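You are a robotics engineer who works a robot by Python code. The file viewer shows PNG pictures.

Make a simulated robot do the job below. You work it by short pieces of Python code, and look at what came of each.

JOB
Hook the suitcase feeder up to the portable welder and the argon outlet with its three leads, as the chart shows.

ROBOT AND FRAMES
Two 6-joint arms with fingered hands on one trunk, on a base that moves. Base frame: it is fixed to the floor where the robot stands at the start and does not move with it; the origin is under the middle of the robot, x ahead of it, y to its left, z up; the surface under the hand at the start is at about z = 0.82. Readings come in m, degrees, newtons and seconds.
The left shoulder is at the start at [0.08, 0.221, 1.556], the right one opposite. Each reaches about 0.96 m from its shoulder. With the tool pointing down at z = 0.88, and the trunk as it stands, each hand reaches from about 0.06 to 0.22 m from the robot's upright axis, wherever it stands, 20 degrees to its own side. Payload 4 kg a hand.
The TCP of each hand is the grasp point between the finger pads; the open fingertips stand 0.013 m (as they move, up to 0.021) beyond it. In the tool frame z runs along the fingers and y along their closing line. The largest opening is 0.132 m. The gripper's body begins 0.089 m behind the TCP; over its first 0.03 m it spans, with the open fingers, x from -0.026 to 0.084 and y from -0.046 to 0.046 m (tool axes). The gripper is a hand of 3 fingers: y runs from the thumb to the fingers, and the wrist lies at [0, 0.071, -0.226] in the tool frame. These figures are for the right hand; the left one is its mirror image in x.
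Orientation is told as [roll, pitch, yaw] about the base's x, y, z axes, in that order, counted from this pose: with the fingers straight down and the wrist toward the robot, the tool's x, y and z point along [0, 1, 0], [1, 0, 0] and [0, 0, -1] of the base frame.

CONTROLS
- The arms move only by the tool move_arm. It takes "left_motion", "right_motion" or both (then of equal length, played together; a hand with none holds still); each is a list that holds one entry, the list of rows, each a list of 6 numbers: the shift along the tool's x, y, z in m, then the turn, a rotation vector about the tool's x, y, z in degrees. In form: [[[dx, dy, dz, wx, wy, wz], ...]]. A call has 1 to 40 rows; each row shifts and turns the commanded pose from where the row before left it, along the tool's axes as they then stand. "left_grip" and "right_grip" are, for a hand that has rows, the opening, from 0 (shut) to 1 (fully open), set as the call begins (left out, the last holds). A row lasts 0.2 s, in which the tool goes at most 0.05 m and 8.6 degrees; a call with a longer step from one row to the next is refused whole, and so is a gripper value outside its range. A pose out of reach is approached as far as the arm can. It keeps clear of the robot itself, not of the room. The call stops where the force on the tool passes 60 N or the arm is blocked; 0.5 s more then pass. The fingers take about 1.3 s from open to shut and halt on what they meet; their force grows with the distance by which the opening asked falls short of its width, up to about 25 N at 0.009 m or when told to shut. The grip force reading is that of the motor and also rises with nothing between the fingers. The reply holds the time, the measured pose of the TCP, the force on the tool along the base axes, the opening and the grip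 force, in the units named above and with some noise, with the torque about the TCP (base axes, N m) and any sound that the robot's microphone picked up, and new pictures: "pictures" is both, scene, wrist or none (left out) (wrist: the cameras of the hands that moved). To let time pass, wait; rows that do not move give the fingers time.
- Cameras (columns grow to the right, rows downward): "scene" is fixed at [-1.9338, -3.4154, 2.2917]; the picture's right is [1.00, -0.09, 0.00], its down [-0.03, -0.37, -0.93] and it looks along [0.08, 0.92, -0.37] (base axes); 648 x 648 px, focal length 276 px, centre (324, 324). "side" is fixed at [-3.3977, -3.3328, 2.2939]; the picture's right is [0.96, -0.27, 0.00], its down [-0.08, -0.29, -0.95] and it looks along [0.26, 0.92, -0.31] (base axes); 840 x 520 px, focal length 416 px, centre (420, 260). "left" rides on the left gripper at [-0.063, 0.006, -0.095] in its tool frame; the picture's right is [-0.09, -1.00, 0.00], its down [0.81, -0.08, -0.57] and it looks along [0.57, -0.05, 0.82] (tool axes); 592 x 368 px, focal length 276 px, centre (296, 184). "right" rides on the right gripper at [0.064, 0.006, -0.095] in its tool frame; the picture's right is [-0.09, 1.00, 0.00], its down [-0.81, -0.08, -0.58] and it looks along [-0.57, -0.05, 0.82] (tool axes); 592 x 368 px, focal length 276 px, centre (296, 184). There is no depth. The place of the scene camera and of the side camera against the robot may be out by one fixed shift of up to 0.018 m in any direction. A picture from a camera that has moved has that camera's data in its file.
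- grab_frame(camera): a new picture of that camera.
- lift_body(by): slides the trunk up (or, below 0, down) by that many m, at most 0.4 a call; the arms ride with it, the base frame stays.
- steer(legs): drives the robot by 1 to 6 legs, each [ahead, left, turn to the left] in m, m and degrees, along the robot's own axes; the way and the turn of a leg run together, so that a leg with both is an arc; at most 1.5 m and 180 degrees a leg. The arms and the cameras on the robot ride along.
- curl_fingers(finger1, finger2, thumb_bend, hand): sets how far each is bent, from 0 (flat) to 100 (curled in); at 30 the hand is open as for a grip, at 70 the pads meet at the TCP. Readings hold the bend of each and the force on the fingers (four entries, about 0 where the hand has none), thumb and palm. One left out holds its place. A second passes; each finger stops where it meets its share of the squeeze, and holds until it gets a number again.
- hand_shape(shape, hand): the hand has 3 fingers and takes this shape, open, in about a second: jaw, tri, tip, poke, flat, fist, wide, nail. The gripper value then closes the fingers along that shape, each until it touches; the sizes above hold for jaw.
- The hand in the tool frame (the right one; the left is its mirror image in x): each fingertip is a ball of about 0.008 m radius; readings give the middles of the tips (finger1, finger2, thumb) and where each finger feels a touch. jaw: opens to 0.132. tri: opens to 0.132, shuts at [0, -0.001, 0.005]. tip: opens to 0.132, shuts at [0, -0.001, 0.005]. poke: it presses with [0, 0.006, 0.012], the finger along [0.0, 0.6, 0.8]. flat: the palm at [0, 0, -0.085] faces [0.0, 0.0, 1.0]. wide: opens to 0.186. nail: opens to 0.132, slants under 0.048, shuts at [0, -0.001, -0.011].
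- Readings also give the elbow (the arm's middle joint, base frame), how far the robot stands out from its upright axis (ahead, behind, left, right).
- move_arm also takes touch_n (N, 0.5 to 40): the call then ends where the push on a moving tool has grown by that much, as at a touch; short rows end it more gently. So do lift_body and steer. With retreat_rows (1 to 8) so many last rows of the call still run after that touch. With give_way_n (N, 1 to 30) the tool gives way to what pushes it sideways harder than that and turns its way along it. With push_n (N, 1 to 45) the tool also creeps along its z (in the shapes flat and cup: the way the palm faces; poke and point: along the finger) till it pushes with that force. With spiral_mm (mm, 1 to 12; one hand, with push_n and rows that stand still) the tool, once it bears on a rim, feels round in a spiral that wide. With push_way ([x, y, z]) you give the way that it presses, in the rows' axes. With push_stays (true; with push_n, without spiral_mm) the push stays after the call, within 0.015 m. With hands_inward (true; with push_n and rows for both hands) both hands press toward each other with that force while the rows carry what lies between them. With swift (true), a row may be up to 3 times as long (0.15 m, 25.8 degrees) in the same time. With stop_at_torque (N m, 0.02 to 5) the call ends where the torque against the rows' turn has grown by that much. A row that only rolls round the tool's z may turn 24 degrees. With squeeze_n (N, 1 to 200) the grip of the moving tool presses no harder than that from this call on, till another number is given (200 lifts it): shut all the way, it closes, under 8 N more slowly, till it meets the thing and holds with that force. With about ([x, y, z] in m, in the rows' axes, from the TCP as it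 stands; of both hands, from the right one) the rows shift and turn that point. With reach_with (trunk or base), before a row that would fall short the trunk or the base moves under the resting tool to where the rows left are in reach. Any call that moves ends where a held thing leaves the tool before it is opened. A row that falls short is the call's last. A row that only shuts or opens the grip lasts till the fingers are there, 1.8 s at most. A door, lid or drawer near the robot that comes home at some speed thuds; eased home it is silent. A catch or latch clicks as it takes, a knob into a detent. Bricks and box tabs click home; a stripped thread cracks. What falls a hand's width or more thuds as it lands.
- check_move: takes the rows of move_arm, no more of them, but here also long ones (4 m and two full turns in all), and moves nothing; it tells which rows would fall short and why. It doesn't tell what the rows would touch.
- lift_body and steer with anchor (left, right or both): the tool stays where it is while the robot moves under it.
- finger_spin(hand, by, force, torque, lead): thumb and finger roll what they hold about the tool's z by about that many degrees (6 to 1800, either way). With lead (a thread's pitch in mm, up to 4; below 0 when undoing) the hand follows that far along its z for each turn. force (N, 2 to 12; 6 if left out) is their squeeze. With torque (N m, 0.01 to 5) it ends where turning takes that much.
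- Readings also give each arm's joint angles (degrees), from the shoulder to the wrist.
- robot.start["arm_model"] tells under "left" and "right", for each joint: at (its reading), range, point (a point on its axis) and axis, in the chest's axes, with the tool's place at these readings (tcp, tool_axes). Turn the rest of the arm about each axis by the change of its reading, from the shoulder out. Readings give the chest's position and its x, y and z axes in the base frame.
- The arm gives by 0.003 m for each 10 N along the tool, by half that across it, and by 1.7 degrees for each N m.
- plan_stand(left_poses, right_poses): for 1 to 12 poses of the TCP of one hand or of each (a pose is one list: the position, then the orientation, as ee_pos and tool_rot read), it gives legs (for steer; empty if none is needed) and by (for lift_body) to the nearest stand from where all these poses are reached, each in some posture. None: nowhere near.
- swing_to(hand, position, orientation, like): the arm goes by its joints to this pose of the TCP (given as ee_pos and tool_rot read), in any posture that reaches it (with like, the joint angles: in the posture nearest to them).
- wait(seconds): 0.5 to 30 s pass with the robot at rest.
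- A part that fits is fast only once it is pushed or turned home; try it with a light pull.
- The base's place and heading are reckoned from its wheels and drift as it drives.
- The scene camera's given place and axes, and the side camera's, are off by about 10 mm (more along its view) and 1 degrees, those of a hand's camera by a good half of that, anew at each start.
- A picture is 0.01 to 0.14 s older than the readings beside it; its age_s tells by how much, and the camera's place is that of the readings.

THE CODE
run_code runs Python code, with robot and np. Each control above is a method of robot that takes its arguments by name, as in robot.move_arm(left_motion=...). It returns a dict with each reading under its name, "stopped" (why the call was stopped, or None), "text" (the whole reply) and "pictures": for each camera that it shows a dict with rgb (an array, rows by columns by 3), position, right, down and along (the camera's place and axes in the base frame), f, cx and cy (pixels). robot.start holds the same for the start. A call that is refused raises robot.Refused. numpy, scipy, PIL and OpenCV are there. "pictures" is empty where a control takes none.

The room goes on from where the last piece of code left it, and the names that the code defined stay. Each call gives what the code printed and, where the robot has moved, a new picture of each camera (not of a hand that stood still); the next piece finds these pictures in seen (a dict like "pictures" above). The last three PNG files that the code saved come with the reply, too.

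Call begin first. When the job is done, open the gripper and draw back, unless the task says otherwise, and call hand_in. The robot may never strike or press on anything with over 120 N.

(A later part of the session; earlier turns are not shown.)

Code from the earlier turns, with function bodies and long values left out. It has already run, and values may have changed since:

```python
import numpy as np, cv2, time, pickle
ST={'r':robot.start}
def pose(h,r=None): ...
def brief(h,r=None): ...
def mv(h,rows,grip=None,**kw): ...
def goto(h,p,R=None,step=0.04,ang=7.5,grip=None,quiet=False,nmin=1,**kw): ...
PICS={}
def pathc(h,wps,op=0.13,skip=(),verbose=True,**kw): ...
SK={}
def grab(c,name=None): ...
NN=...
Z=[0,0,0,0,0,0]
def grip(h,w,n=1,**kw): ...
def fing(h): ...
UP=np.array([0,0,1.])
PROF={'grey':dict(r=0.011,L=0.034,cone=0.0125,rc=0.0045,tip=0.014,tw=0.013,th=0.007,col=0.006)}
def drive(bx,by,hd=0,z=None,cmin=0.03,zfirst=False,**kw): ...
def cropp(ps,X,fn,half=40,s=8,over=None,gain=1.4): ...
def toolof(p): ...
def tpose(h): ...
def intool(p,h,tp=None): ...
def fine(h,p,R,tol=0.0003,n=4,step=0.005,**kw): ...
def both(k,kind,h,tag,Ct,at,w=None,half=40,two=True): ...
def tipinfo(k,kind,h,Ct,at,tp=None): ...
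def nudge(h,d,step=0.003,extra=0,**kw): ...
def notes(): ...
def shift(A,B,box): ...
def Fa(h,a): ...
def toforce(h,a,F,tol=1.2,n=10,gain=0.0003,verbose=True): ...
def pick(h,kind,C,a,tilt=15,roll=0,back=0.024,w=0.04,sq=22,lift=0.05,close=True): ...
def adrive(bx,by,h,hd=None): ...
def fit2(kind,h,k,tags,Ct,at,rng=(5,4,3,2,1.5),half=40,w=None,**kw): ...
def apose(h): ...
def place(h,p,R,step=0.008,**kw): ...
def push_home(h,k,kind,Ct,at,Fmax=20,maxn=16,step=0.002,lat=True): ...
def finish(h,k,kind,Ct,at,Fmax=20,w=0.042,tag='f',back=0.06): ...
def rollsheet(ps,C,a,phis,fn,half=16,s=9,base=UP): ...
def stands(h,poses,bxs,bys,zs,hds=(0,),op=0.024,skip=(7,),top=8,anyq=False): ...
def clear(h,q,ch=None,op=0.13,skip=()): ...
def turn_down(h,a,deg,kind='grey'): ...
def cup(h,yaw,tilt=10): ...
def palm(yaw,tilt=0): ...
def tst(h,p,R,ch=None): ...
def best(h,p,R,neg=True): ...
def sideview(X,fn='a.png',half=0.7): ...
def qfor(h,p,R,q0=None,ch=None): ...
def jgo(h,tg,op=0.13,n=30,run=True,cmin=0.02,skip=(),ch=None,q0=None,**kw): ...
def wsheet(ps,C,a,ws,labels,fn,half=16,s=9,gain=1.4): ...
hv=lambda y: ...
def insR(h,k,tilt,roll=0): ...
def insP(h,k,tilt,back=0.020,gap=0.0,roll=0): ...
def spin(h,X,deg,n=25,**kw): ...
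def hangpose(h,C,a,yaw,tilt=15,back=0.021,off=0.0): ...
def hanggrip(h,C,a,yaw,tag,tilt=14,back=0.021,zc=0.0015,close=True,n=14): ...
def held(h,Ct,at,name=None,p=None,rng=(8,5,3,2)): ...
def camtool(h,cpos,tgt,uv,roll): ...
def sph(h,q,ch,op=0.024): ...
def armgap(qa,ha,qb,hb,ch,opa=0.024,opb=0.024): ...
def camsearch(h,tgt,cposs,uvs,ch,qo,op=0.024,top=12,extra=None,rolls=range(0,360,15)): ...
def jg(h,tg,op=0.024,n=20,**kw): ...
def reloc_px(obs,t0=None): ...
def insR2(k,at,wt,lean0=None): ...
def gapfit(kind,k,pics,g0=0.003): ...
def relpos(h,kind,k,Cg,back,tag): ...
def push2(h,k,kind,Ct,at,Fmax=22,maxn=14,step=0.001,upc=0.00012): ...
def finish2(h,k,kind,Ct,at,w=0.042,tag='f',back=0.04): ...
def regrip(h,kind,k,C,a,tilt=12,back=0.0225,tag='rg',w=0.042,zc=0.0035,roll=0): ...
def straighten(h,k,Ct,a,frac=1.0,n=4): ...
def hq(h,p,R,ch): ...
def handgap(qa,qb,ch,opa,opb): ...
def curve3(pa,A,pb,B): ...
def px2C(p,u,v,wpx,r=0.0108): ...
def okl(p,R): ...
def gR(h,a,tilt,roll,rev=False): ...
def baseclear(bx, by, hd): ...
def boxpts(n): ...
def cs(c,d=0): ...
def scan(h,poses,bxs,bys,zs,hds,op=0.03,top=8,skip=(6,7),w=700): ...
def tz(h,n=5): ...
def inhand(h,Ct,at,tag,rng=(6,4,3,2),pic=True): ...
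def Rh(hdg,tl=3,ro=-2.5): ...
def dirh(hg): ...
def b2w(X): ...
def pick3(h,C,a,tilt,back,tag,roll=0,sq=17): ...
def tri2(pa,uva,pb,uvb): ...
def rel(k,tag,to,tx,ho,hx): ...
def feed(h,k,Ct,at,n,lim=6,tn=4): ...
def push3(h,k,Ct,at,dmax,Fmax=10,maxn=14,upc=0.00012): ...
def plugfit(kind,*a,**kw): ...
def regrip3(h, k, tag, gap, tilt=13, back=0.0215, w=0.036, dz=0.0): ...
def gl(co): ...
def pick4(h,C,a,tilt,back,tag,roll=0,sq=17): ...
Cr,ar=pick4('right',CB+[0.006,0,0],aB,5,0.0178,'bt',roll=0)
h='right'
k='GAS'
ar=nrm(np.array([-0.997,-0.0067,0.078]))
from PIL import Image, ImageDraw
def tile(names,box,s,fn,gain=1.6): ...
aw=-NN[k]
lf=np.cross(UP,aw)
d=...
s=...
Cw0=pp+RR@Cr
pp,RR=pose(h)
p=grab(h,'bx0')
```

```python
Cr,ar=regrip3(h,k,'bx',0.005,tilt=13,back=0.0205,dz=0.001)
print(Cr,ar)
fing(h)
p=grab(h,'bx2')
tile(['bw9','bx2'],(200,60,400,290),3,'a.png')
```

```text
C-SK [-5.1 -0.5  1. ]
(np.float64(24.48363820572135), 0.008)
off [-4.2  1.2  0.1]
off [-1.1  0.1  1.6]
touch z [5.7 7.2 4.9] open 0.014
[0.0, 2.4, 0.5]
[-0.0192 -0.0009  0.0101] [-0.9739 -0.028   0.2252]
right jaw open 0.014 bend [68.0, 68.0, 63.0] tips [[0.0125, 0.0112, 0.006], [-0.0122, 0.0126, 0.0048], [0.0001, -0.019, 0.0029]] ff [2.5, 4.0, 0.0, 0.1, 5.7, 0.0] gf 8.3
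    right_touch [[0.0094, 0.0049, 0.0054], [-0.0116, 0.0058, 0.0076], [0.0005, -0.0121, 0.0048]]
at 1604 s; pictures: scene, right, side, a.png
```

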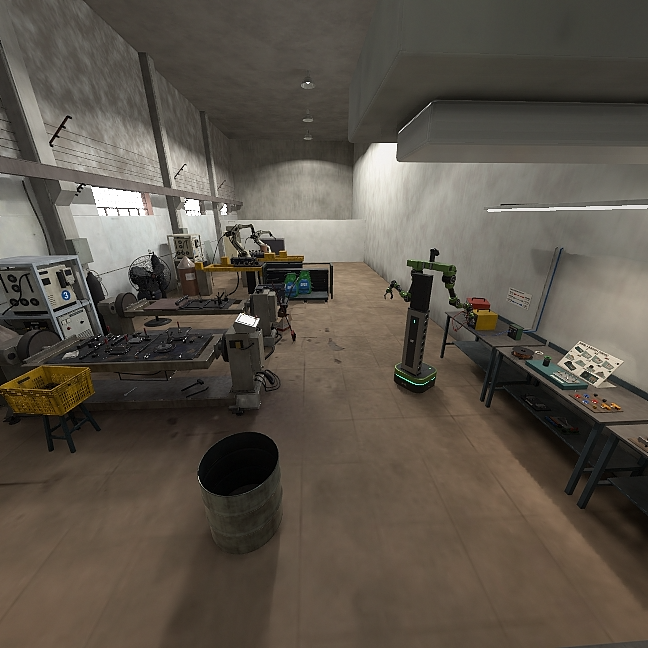

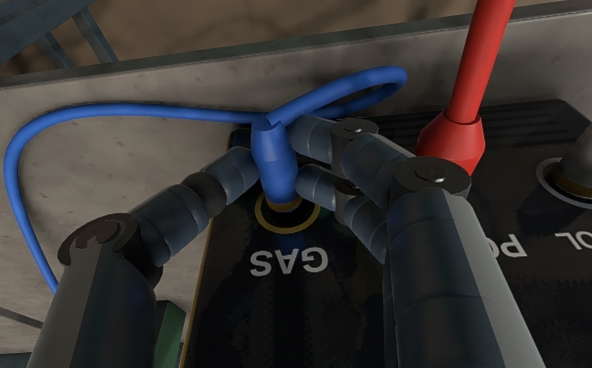

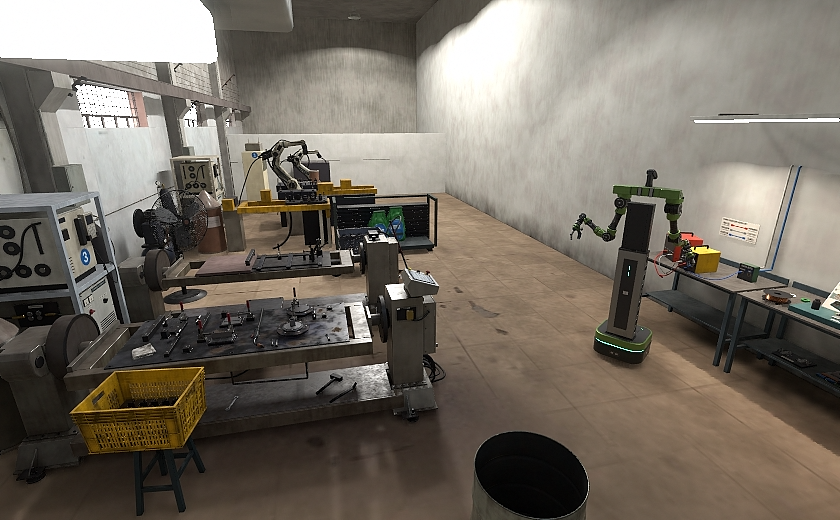

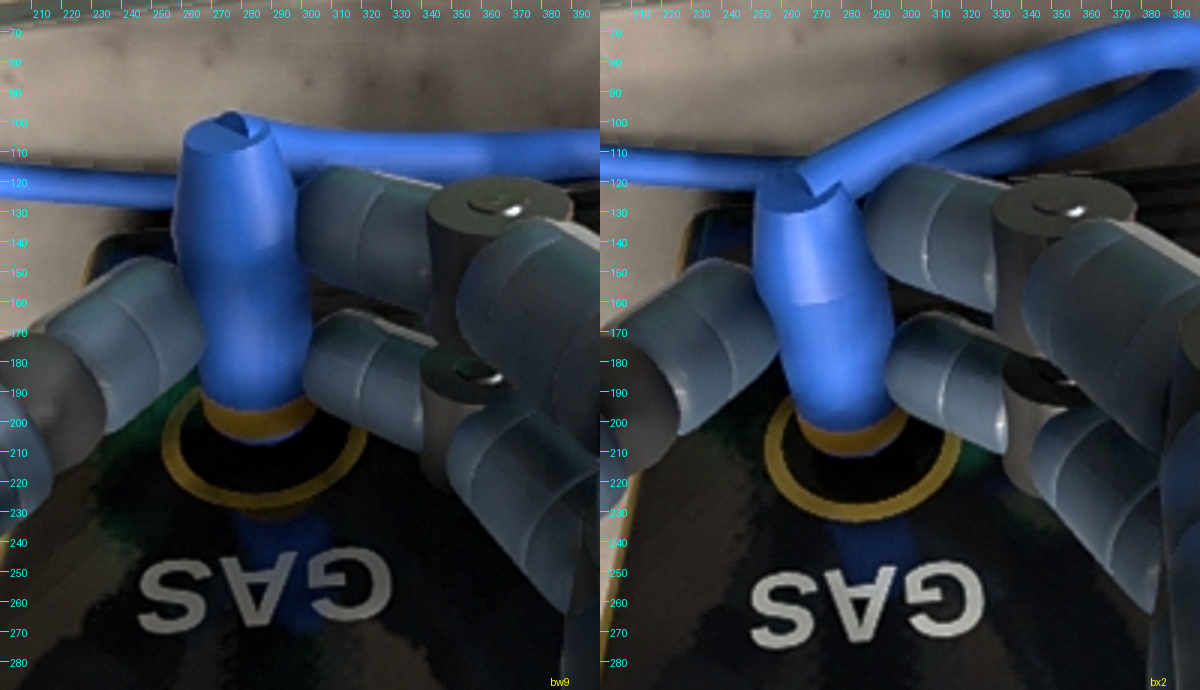

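```python
for i in range(4):
    r=mv(h,[Z]*4);F=np.array(r['right_mean force']);print(F,r['right_ft_torque'])
    e=F@lf
    if abs(e)<0.7: break
    nudge(h,lf*np.clip(e*0.0006,-0.0015,0.0015),step=0.001,extra=2)
fing(h)
grip(h,0,squeeze_n=16,n=4);fing(h);print(ST['r']['right_mean force'],ST['r']['right_ft_torque'])
p=grab(h,'bx3')
tile(['bx1','bx2','bx3'],(220,80,370,260),3,'a.png')
```

```text
[-0.31  2.56 -0.07] [0.04, -0.03, 0.03]
[1.5  1.05 0.19] [0.01, 0.0, 0.03]
[1.11 1.01 0.11] [0.01, -0.02, 0.01]
[1.42 0.87 0.98] [0.01, -0.03, 0.0]
right jaw open 0.0119 bend [68.0, 68.0, 64.0] tips [[0.0125, 0.0112, 0.006], [-0.0121, 0.0106, 0.0044], [0.0, -0.019, 0.0036]] ff [2.5, 3.9, 0.1, 0.0, 8.7, 0.0] gf 8.0
    right_touch [[0.011, 0.0048, 0.0061], [-0.0102, 0.0049, 0.0069], [0.0, -0.0118, 0.0066]]
right jaw open 0.0119 bend [68.0, 69.0, 64.0] tips [[0.012, 0.0091, 0.0065], [-0.0118, 0.01, 0.005], [-0.0005, -0.0175, 0.0044]] ff [4.4, 5.2, 0.0, 0.1, 11.0, 0.0] gf 11.1
    right_touch [[0.0101, 0.0045, 0.0054], [-0.0112, 0.0059, 0.0069], [-0.0001, -0.012, 0.0045]]
[1.55, -0.22, 0.9] [0.04, -0.01, -0.01]
at 1612 s; pictures: scene, side, a.png
```

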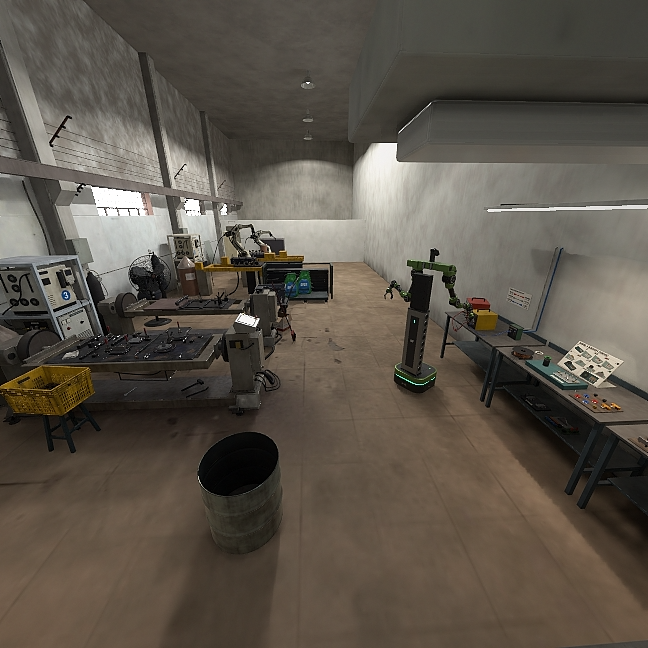

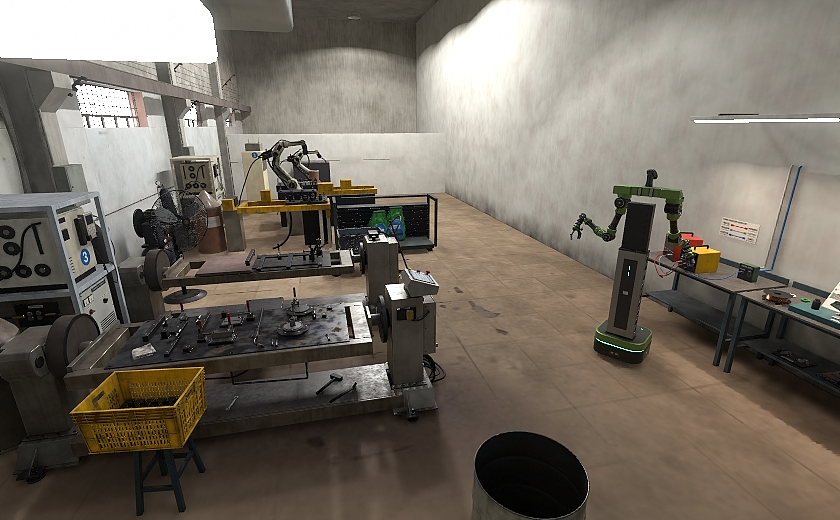

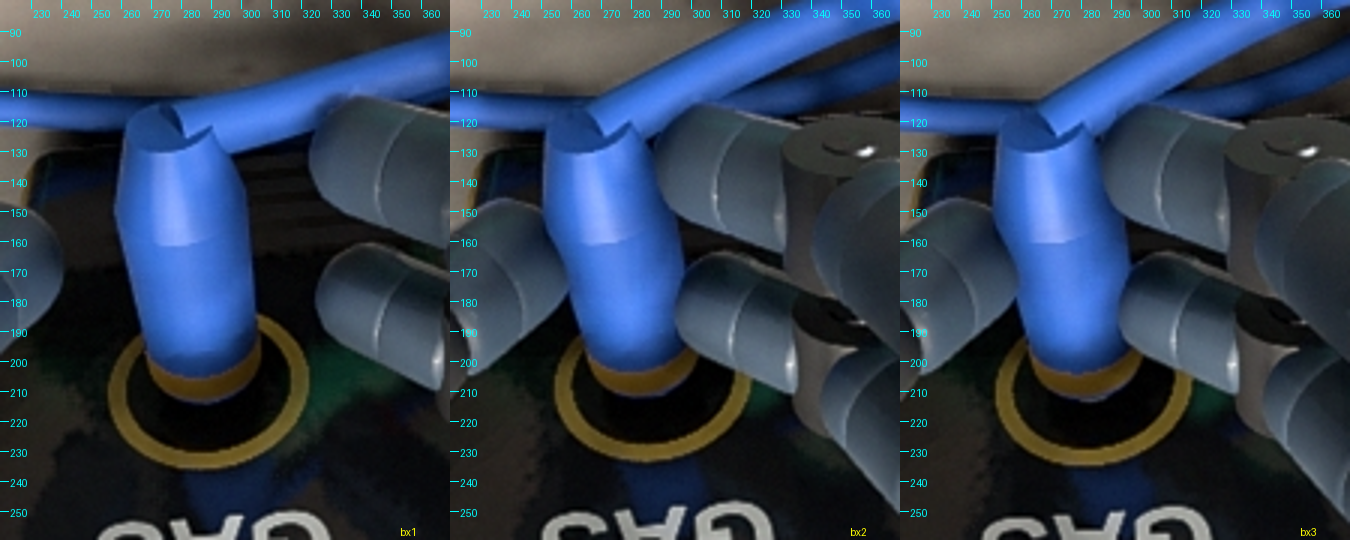

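```python
grip(h,0,squeeze_n=25,n=4);fing(h);print(ST['r']['right_mean force'],ST['r']['right_ft_torque'])
a=-NN[k];done=6;Fp=Fa(h,a);res='n'
for i in range(18):
    F=Fa(h,a);du=max(0,F+2-done)*0.00009;done=max(done,F+2)
    r=nudge(h,a*0.001+UP*du,step=0.001,extra=3);notes()
    t_=[None if t is None else t[2] for t in r[h+'_touch']] if h+'_touch' in r else None
    tipinfo(k,'blue',h,Cr,ar);F=Fa(h,a);print('     Fa %.1f'%F,'touch z',t_,'gf',r[h+'_grasp_force'],r[h+'_finger forces'][:2])
    if 'snap' in r['text']: res='snap';break
    if F>22: res='max';break
    if F<Fp-3.5: res='drop';break
    if t_ is None or any(t is None for t in t_) or t_[2]<-0.0005: res='slip';break
    Fp=F
print(res)
p=grab(h,'bx4')
tile(['bx3','bx4'],(220,80,370,260),4,'a.png')
```

```text
right jaw open 0.012 bend [68.0, 69.0, 64.0] tips [[0.012, 0.0091, 0.0065], [-0.0118, 0.01, 0.005], [0.0002, -0.0172, 0.0027]] ff [6.4, 7.3, 0.1, 0.1, 15.7, 0.0] gf 17.2
    right_touch [[0.0103, 0.0055, 0.0051], [-0.0113, 0.0053, 0.007], [0.0007, -0.0121, 0.0048]]
[1.1, -0.15, 0.88] [0.02, -0.01, -0.04]
tip: depth 8.2 left 2.8 up 0.6 mm; angle left -1.7 up -0.0 F [-0.3, 0.6, -0.1] T [0.02, 0.0, -0.02]
     Fa 0.3 touch z [0.0055, 0.0072, 0.0054] gf 17.4 [6.5, 7.1]
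tip: depth 8.2 left 2.9 up 0.5 mm; angle left -1.7 up -0.0 F [-1.6, -0.6, 0.7] T [0.0, -0.01, -0.05]
     Fa 1.6 touch z [0.0053, 0.0075, 0.0042] gf 17.3 [6.6, 7.2]
tip: depth 9.0 left 1.8 up 0.3 mm; angle left -1.7 up -0.1 F [-4.7, 0.1, 1.1] T [-0.01, 0.04, -0.02]
     Fa 4.7 touch z [0.0058, 0.0071, 0.0053] gf 25.2 [10.7, 11.2]
tip: depth 9.1 left 1.7 up 0.4 mm; angle left -1.7 up -0.2 F [-6.7, 0.2, 1.2] T [0.02, 0.01, -0.01]
     Fa 6.7 touch z [0.006, 0.0068, 0.0047] gf 24.8 [11.1, 11.3]
tip: depth 10.2 left 1.4 up 0.7 mm; angle left -1.6 up -0.3 F [-8.7, -0.7, 0.7] T [-0.01, 0.07, -0.01]
     Fa 8.7 touch z [0.0062, 0.0067, 0.0048] gf 24.7 [11.4, 11.0]
tip: depth 10.4 left 1.4 up 1.1 mm; angle left -1.6 up -0.4 F [-10.3, -0.2, 1.0] T [0.02, 0.04, -0.03]
     Fa 10.3 touch z [0.0066, 0.0077, 0.0051] gf 25.0 [11.9, 10.7]
tip: depth 9.6 left -0.0 up 2.0 mm; angle left -1.6 up -0.4 F [-10.8, 0.7, 1.5] T [0.02, 0.06, 0.01]
     Fa 10.8 touch z [0.0056, 0.0069, 0.0048] gf 24.2 [12.0, 11.4]
tip: depth 9.9 left 1.9 up -0.0 mm; angle left -1.6 up -0.5 F [-12.2, 0.3, 0.7] T [0.02, 0.05, -0.02]
     Fa 12.2 touch z [0.0065, 0.0074, 0.0053] gf 24.9 [12.3, 11.6]
tip: depth 11.2 left 1.9 up 1.7 mm; angle left -1.7 up -0.5 F [-14.4, -1.0, 0.8] T [0.03, 0.06, -0.07]
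     Fa 14.4 touch z [0.0057, 0.0066, 0.0048] gf 25.6 [12.4, 10.7]
tip: depth 11.5 left 2.1 up 1.9 mm; angle left -1.7 up -0.6 F [-15.0, -0.5, 1.6] T [0.02, 0.1, -0.08]
     Fa 15.0 touch z [0.0063, 0.0071, 0.0059] gf 25.1 [12.6, 10.2]
tip: depth 11.4 left 1.7 up 0.4 mm; angle left -1.7 up -0.8 F [-15.8, -0.3, 2.1] T [0.02, 0.08, -0.05]
     Fa 15.8 touch z [0.0054, 0.0068, 0.0046] gf 24.8 [12.7, 11.3]
['heard: snap']
tip: depth 15.4 left 0.7 up 1.0 mm; angle left -1.7 up -0.5 F [-11.3, -0.1, 0.5] T [0.01, 0.11, -0.04]
     Fa 11.3 touch z [0.0064, 0.0067, 0.0048] gf 25.1 [12.7, 10.6]
snap
at 1626 s; pictures: scene, right, side, a.png
```

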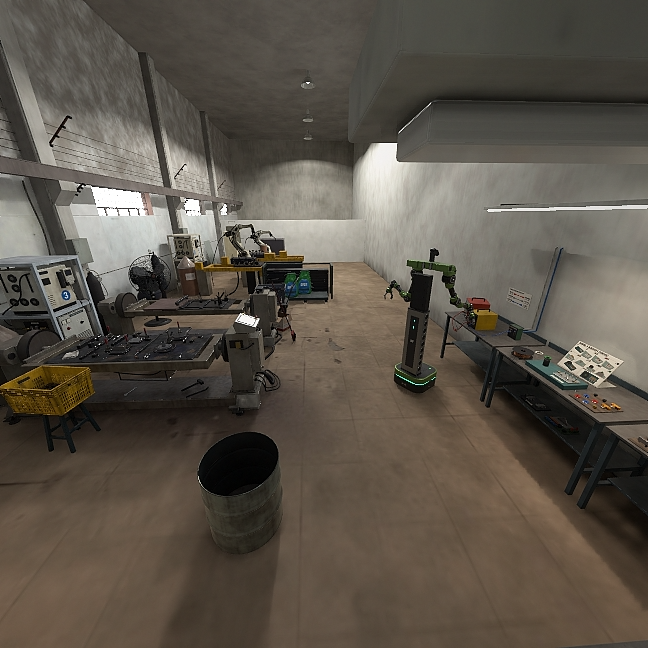

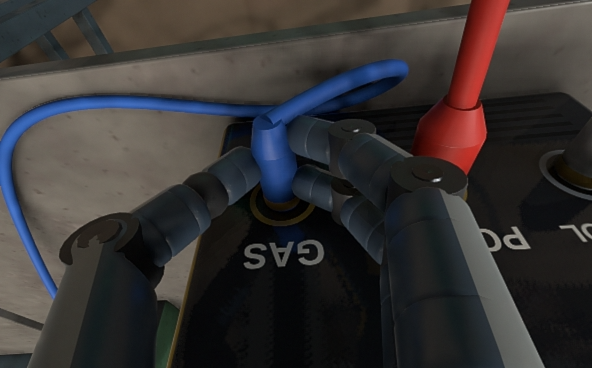

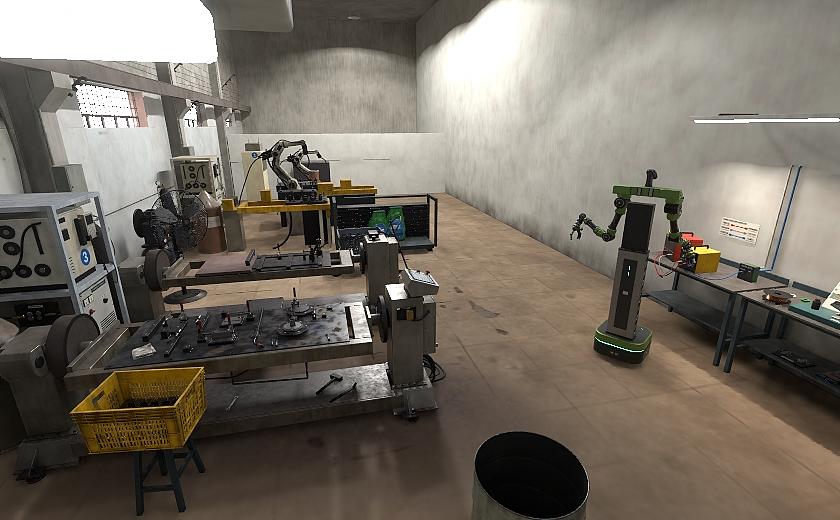

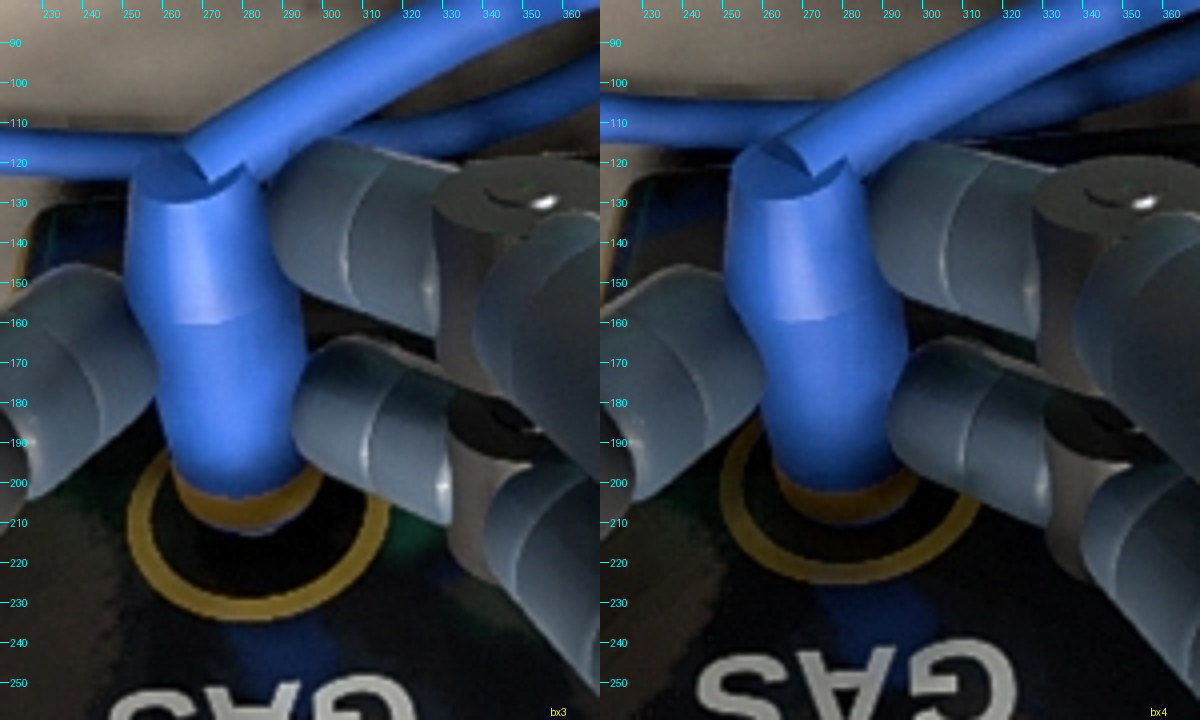

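```python
finish2(h,k,'blue',Cr,ar,w=0.036,tag='fg')
tile(['fa','fg'],(230,90,350,230),5,'a.png',gain=2.0)
print(ST['r']['right_contact_force'])
```

```text
tip: depth 14.8 left 2.2 up 3.1 mm; angle left -1.6 up -0.1 F [0.2, 0.2, 1.0] T [-0.02, 0.02, 0.0]
tip: depth 13.3 left 2.9 up 3.5 mm; angle left -1.7 up 0.1 F [5.1, -1.1, -0.1] T [0.04, 0.0, 0.01]
tip: depth 14.4 left 2.3 up 2.6 mm; angle left -1.6 up -0.1 F [-1.2, -0.4, 0.0] T [0.0, 0.04, 0.0]
right jaw open 0.0354 bend [59.0, 59.0, 59.0] tips [[0.0122, 0.0267, 0.0048], [-0.0121, 0.0261, 0.006], [-0.0003, -0.0276, 0.0042]] ff [0.1, 0.0, 0.1, 0.0, 0.0, 0.0] gf 0.0
right t 1644.1 pos [0.3953, -0.1086, 0.9403] rot [-13.1, -0.1, 91.2] F [-0.5, 0.4, -0.9] T [0.0, -0.04, 0.04] open 0.0353 gf 0.1 q [6.9, 21.7, 0.0, 64.2, -40.3, -96.3, -56.5] stopped None
[-0.5, 0.4, -0.9]
at 1644 s; pictures: scene, right, side, a.png
```

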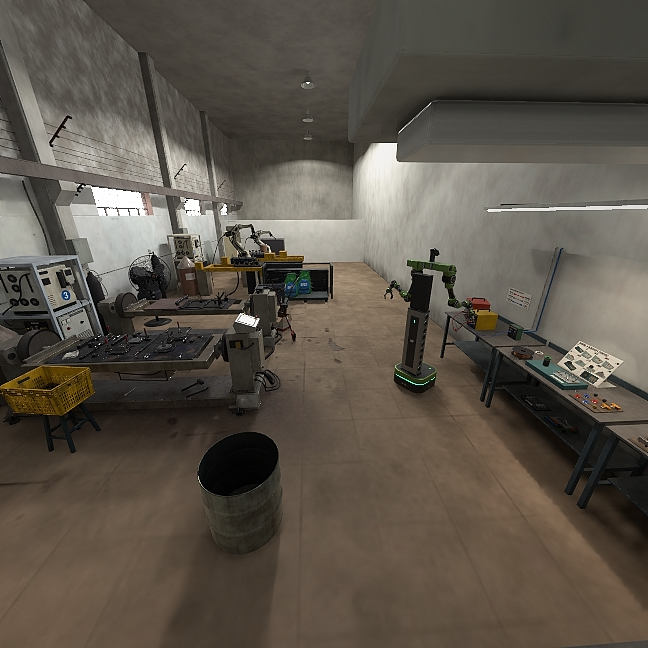

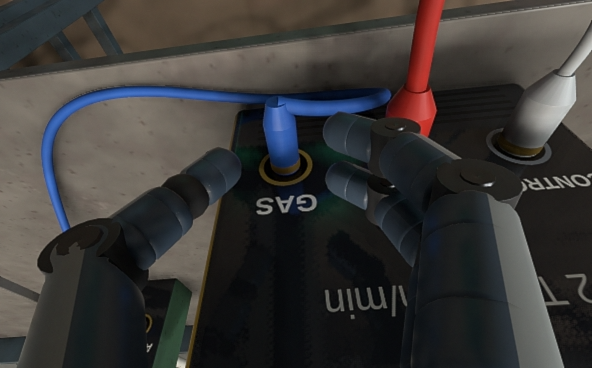

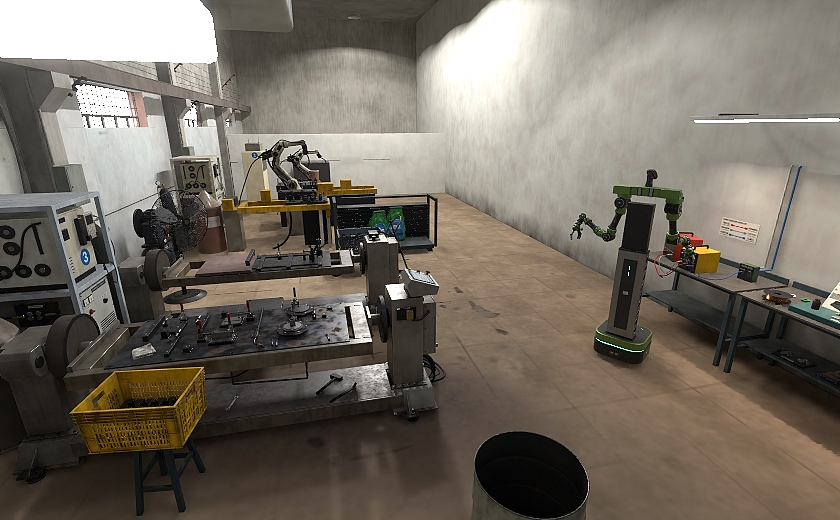

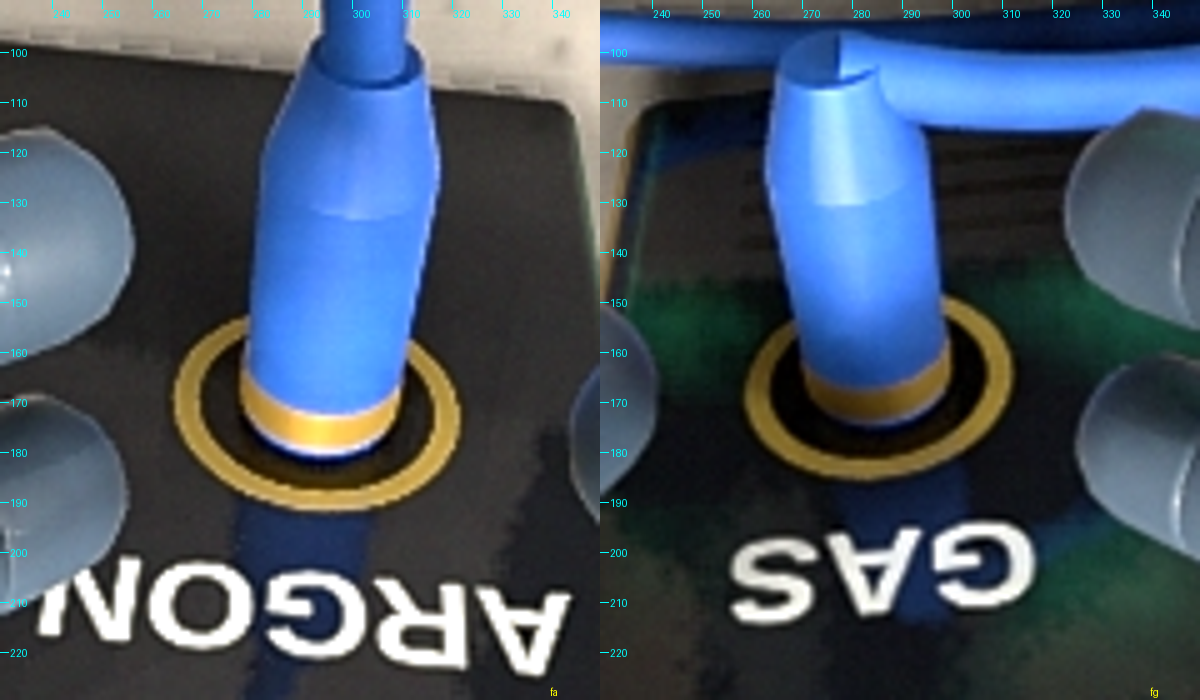

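```python
pp,RR=pose(h)
tgt=pp-RR[:,2]*0.06+np.array([-0.05,0,0.0])
print(pathc(h,[(tgt,RR)],0.036,skip=(7,),verbose=False))
goto(h,tgt,RR,step=0.015,touch_n=5,quiet=True);notes()
p=grab(h,'ov0')
print({k_:np.round(v,3) for k_,v in SK.items()})
Image.fromarray(p['rgb']).resize((1184,736),Image.LANCZOS).save('c.png')
```

```text
(np.float64(5.846564205509836), 0.038)
{'FEEDER': array([0.515, 0.265, 0.894]), 'REMOTE': array([0.537, 0.327, 0.895]), 'PLUS': array([0.559, 0.388, 0.895]), 'MINUS': array([0.581, 0.45 , 0.895]), 'GAS': array([ 0.436, -0.112,  0.895]), 'POWER': array([ 0.435, -0.041,  0.895]), 'CONTROL': array([0.433, 0.031, 0.895]), 'AIR': array([ 0.761, -0.444,  0.896]), 'ARGON': array([ 0.759, -0.373,  0.895])}
at 1648 s; pictures: scene, right, side, c.png
```

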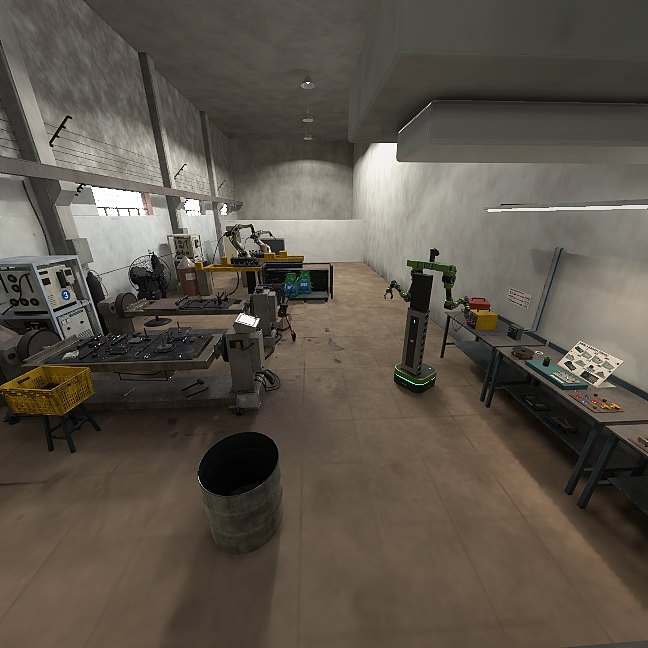

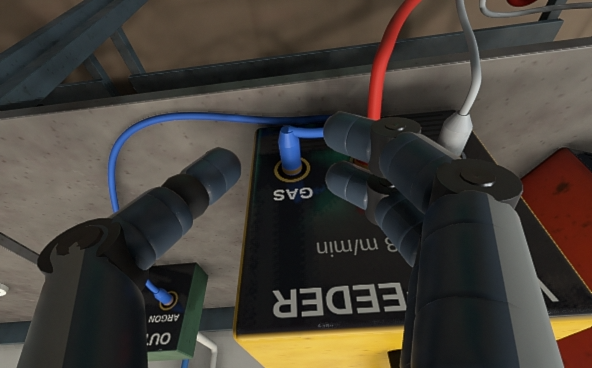

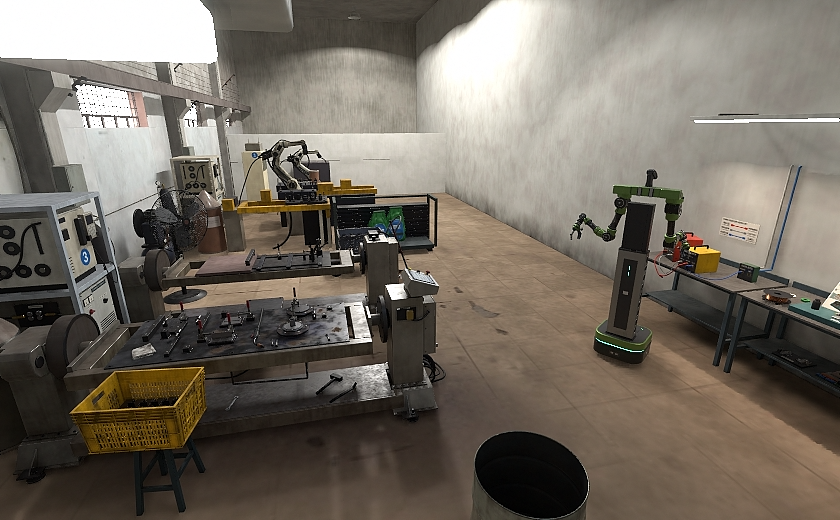

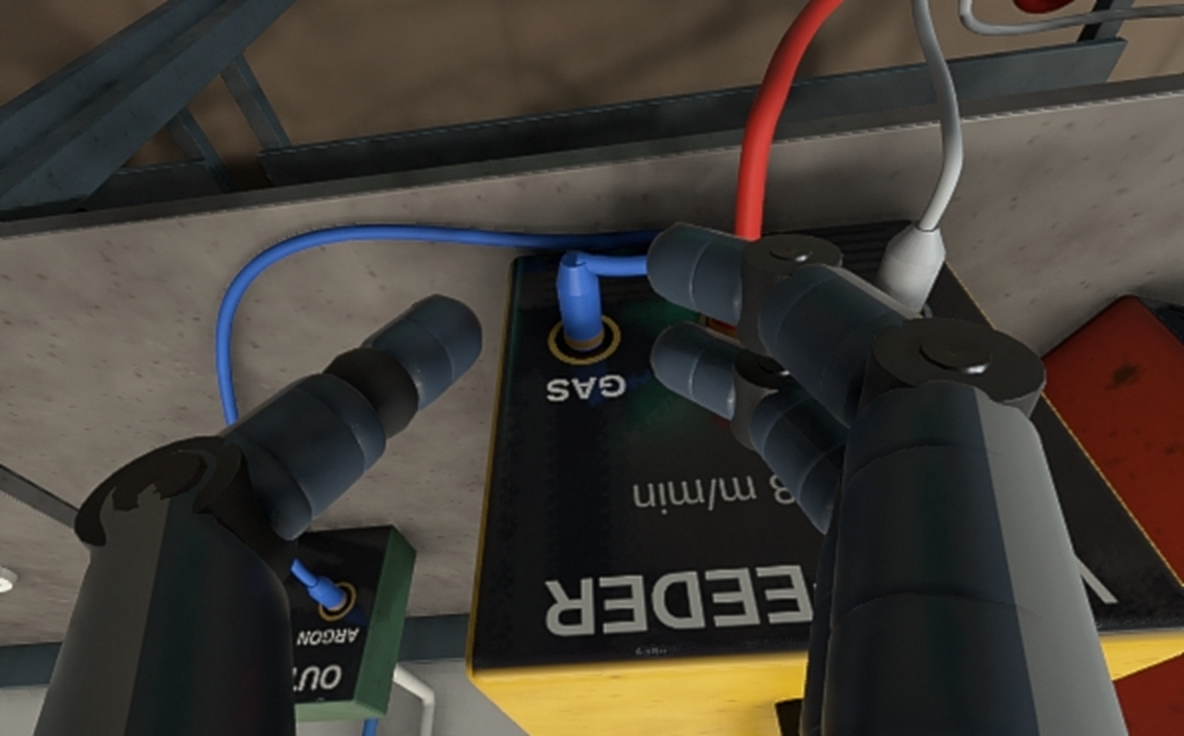

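```python
x,y,hd=ST['r']['robot x, y, heading']
drive(x-0.15,y,hd,cmin=0.02);notes()
grip(h,0.132,n=6,squeeze_n=200)
p=grab(h,'ov1')
Image.fromarray(np.clip(p['rgb'][::-1,::-1]*1.3,0,255).astype(np.uint8)).resize((1480,920),Image.LANCZOS).save('c.png')
brief(h)
```

```text
drive clear (0.081, 'yel', 'tip', 'right')
base [-0.4504, -0.1791, 37.8] None
right t 1652.2 pos [0.179, -0.107, 1.0016] rot [-13.0, -0.1, 91.3] F [-0.1, -0.5, 0.5] T [0.0, 0.01, -0.01] open 0.1319 gf 0.1 q [2.9, 11.9, 0.0, 88.1, -41.9, -109.7, -62.9] stopped None
at 1652 s; pictures: scene, right, left, side, c.png
```

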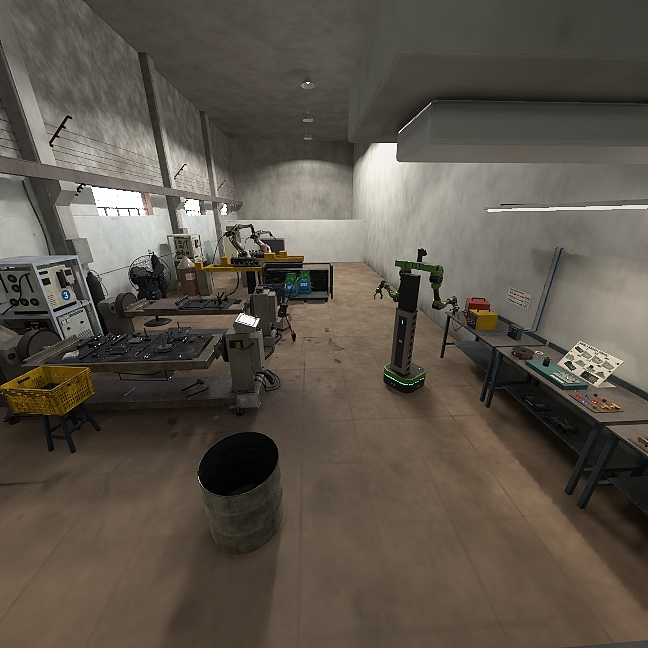

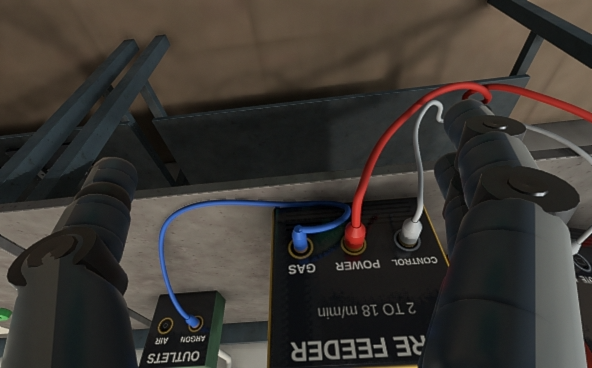

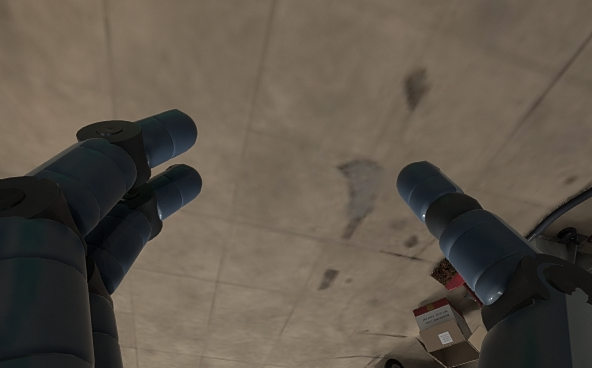

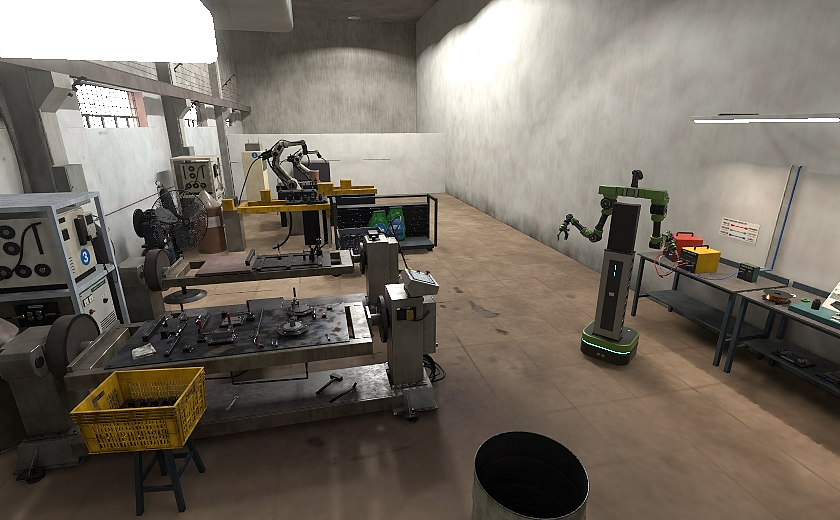

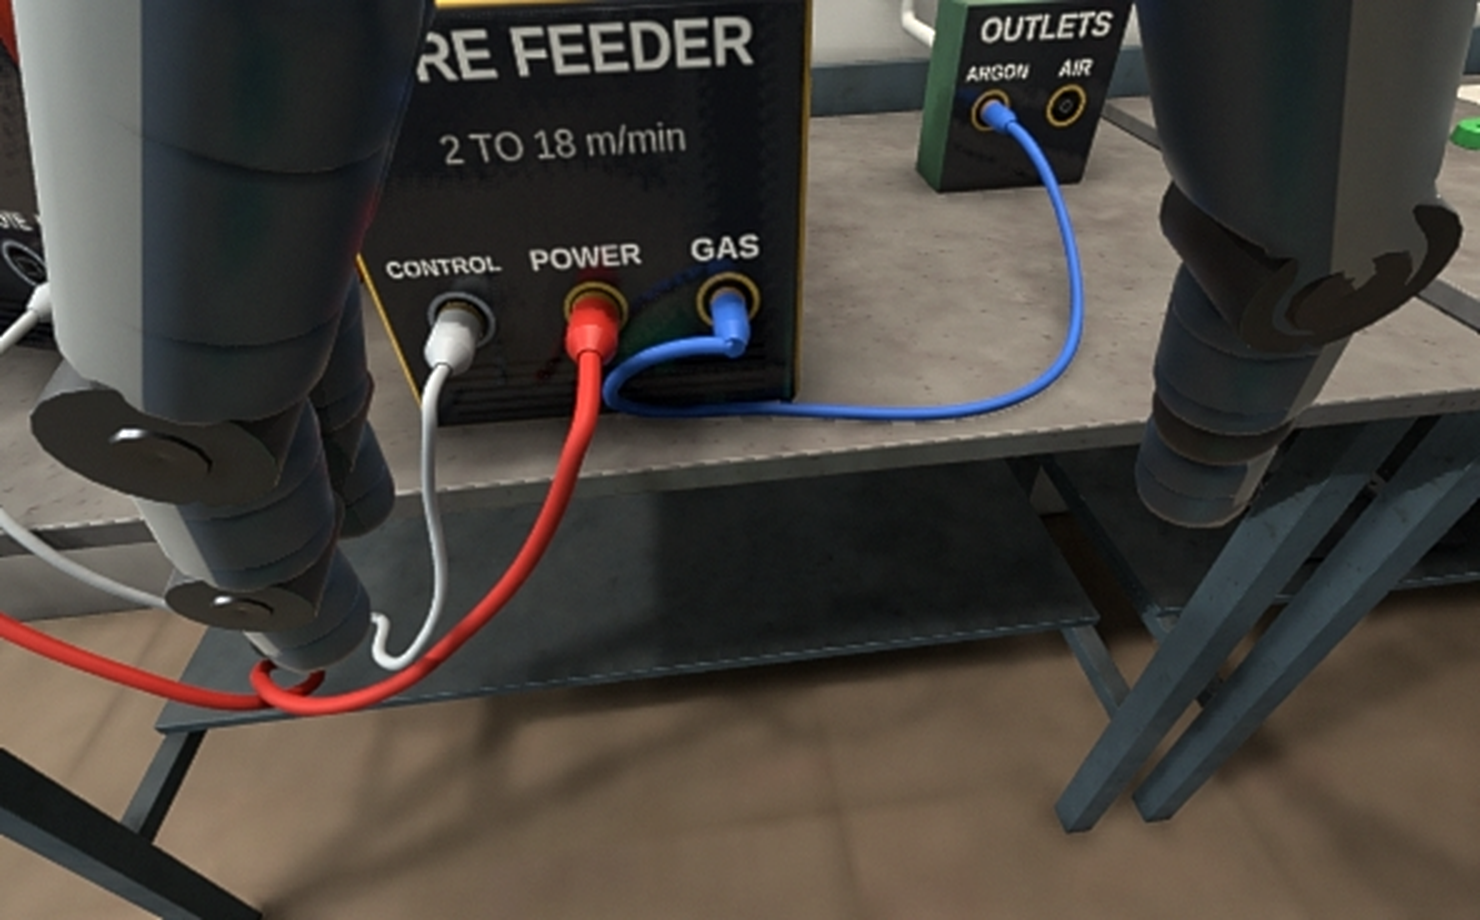

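```python
x,y,hd=ST['r']['robot x, y, heading']
drive(x-0.02,y+0.32,hd,cmin=0.02);notes()
p=grab(h,'ov2')
Image.fromarray(np.clip(p['rgb'][::-1,::-1]*1.3,0,255).astype(np.uint8)).resize((1480,920),Image.LANCZOS).save('c.png')
brief(h)
print([n for n in PICS if 'chart' in n.lower() or n.startswith('ch')])
```

```text
drive clear (9,)
base [-0.4669, 0.1345, 37.3] None
right t 1654.5 pos [0.1607, 0.1962, 1.0] rot [-13.0, -0.3, 90.9] F [0.5, -0.1, -0.2] T [0.04, -0.01, 0.01] open 0.1319 gf 0.0 q [3.0, 11.8, 0.0, 88.2, -41.9, -109.7, -63.0] stopped None
['chart1']
at 1655 s; pictures: scene, right, left, side, c.png
```

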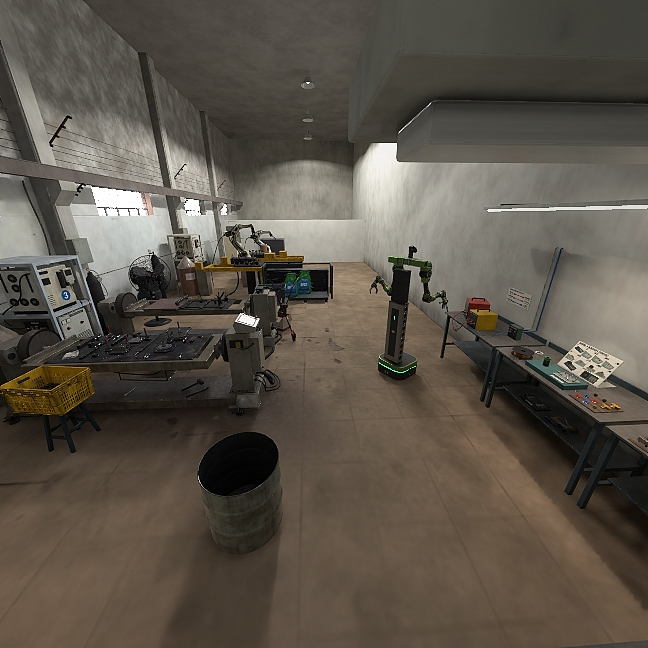

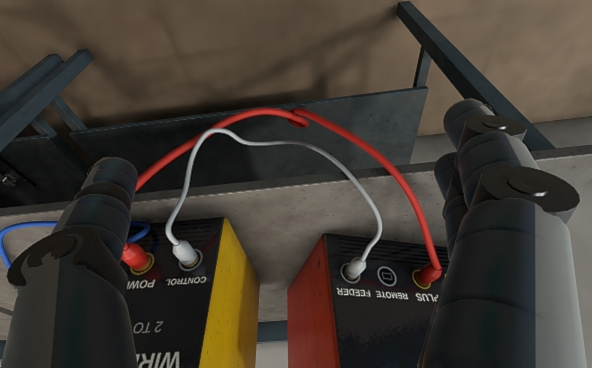

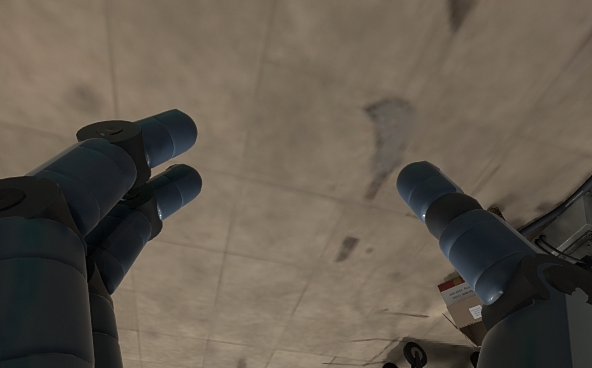

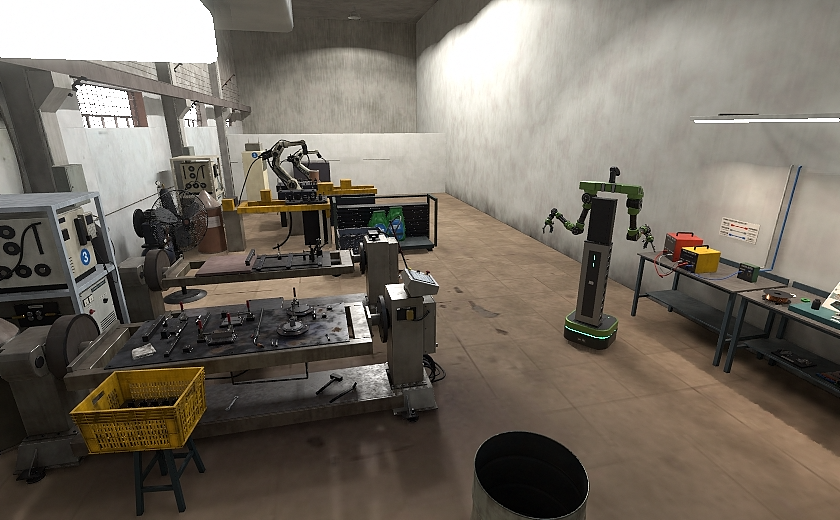

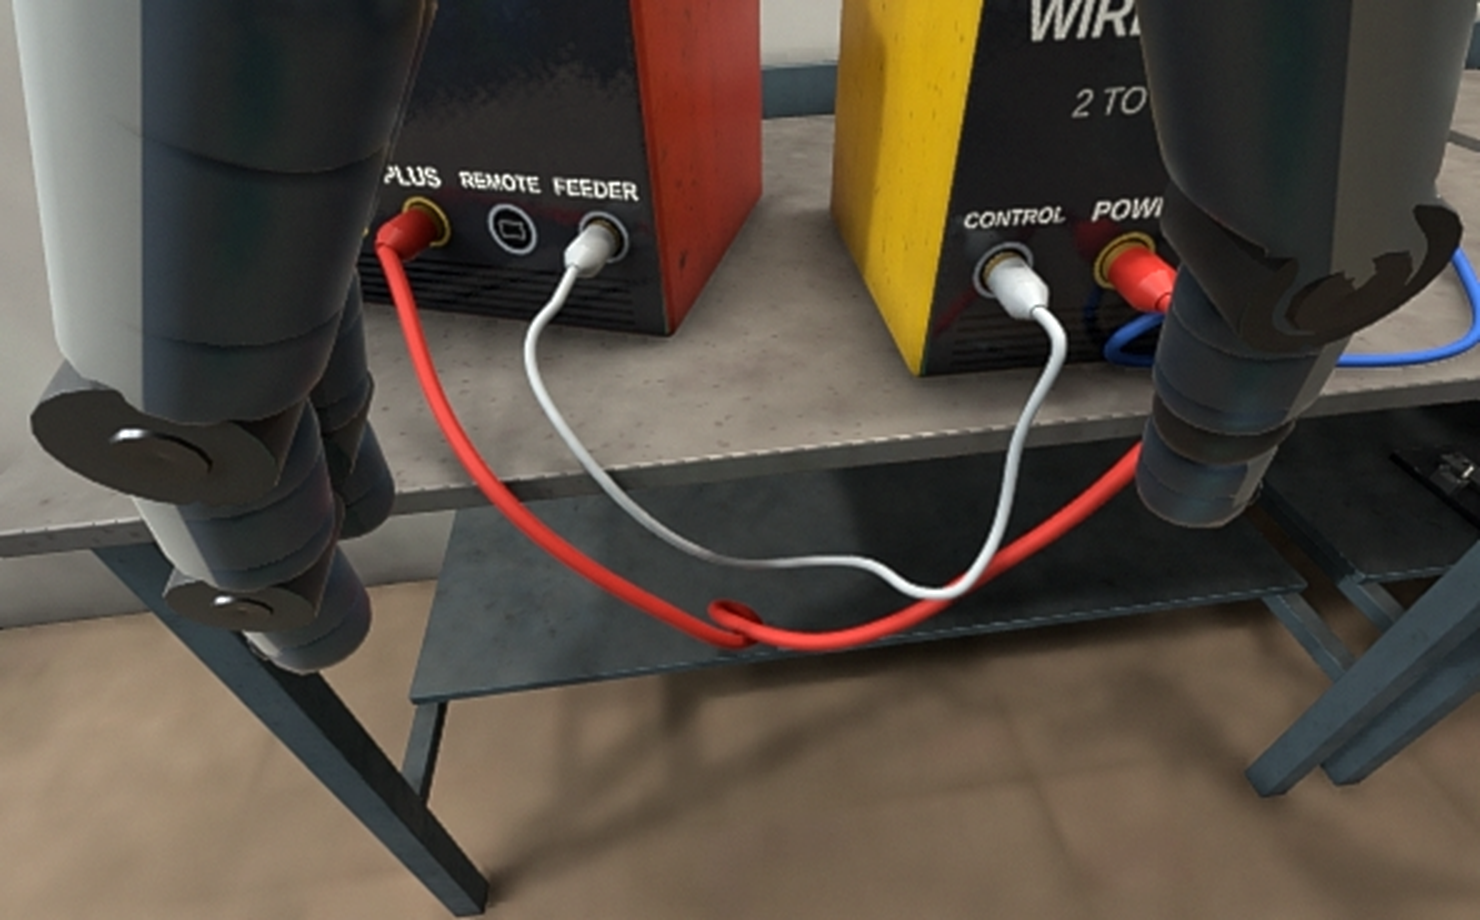

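```python
c=PICS['chart1']['rgb']
Image.fromarray(c[::-1,::-1]).resize((1480,920),Image.LANCZOS).save('a.png')
s0=robot.start['pictures']['side']['rgb'] if 'side' in robot.start['pictures'] else None
s1=robot.grab_frame(camera='side')['pictures']['side']['rgb']
box=(620,200,840,330)
ims=[Image.fromarray(s).crop(box).resize((220*6,130*6),Image.LANCZOS) for s in (s0,s1) if s is not None]
o=Image.new('RGB',(1320,780*len(ims)))
for i,im in enumerate(ims): o.paste(im,(0,780*i))
o.save('b.png')
cropp([PICS['ov2'],PICS['ov2']],SK['REMOTE'],'c.png',half=60,s=6,gain=1.6)
```

```text
at 1655 s; pictures: a.png, b.png, c.png
```

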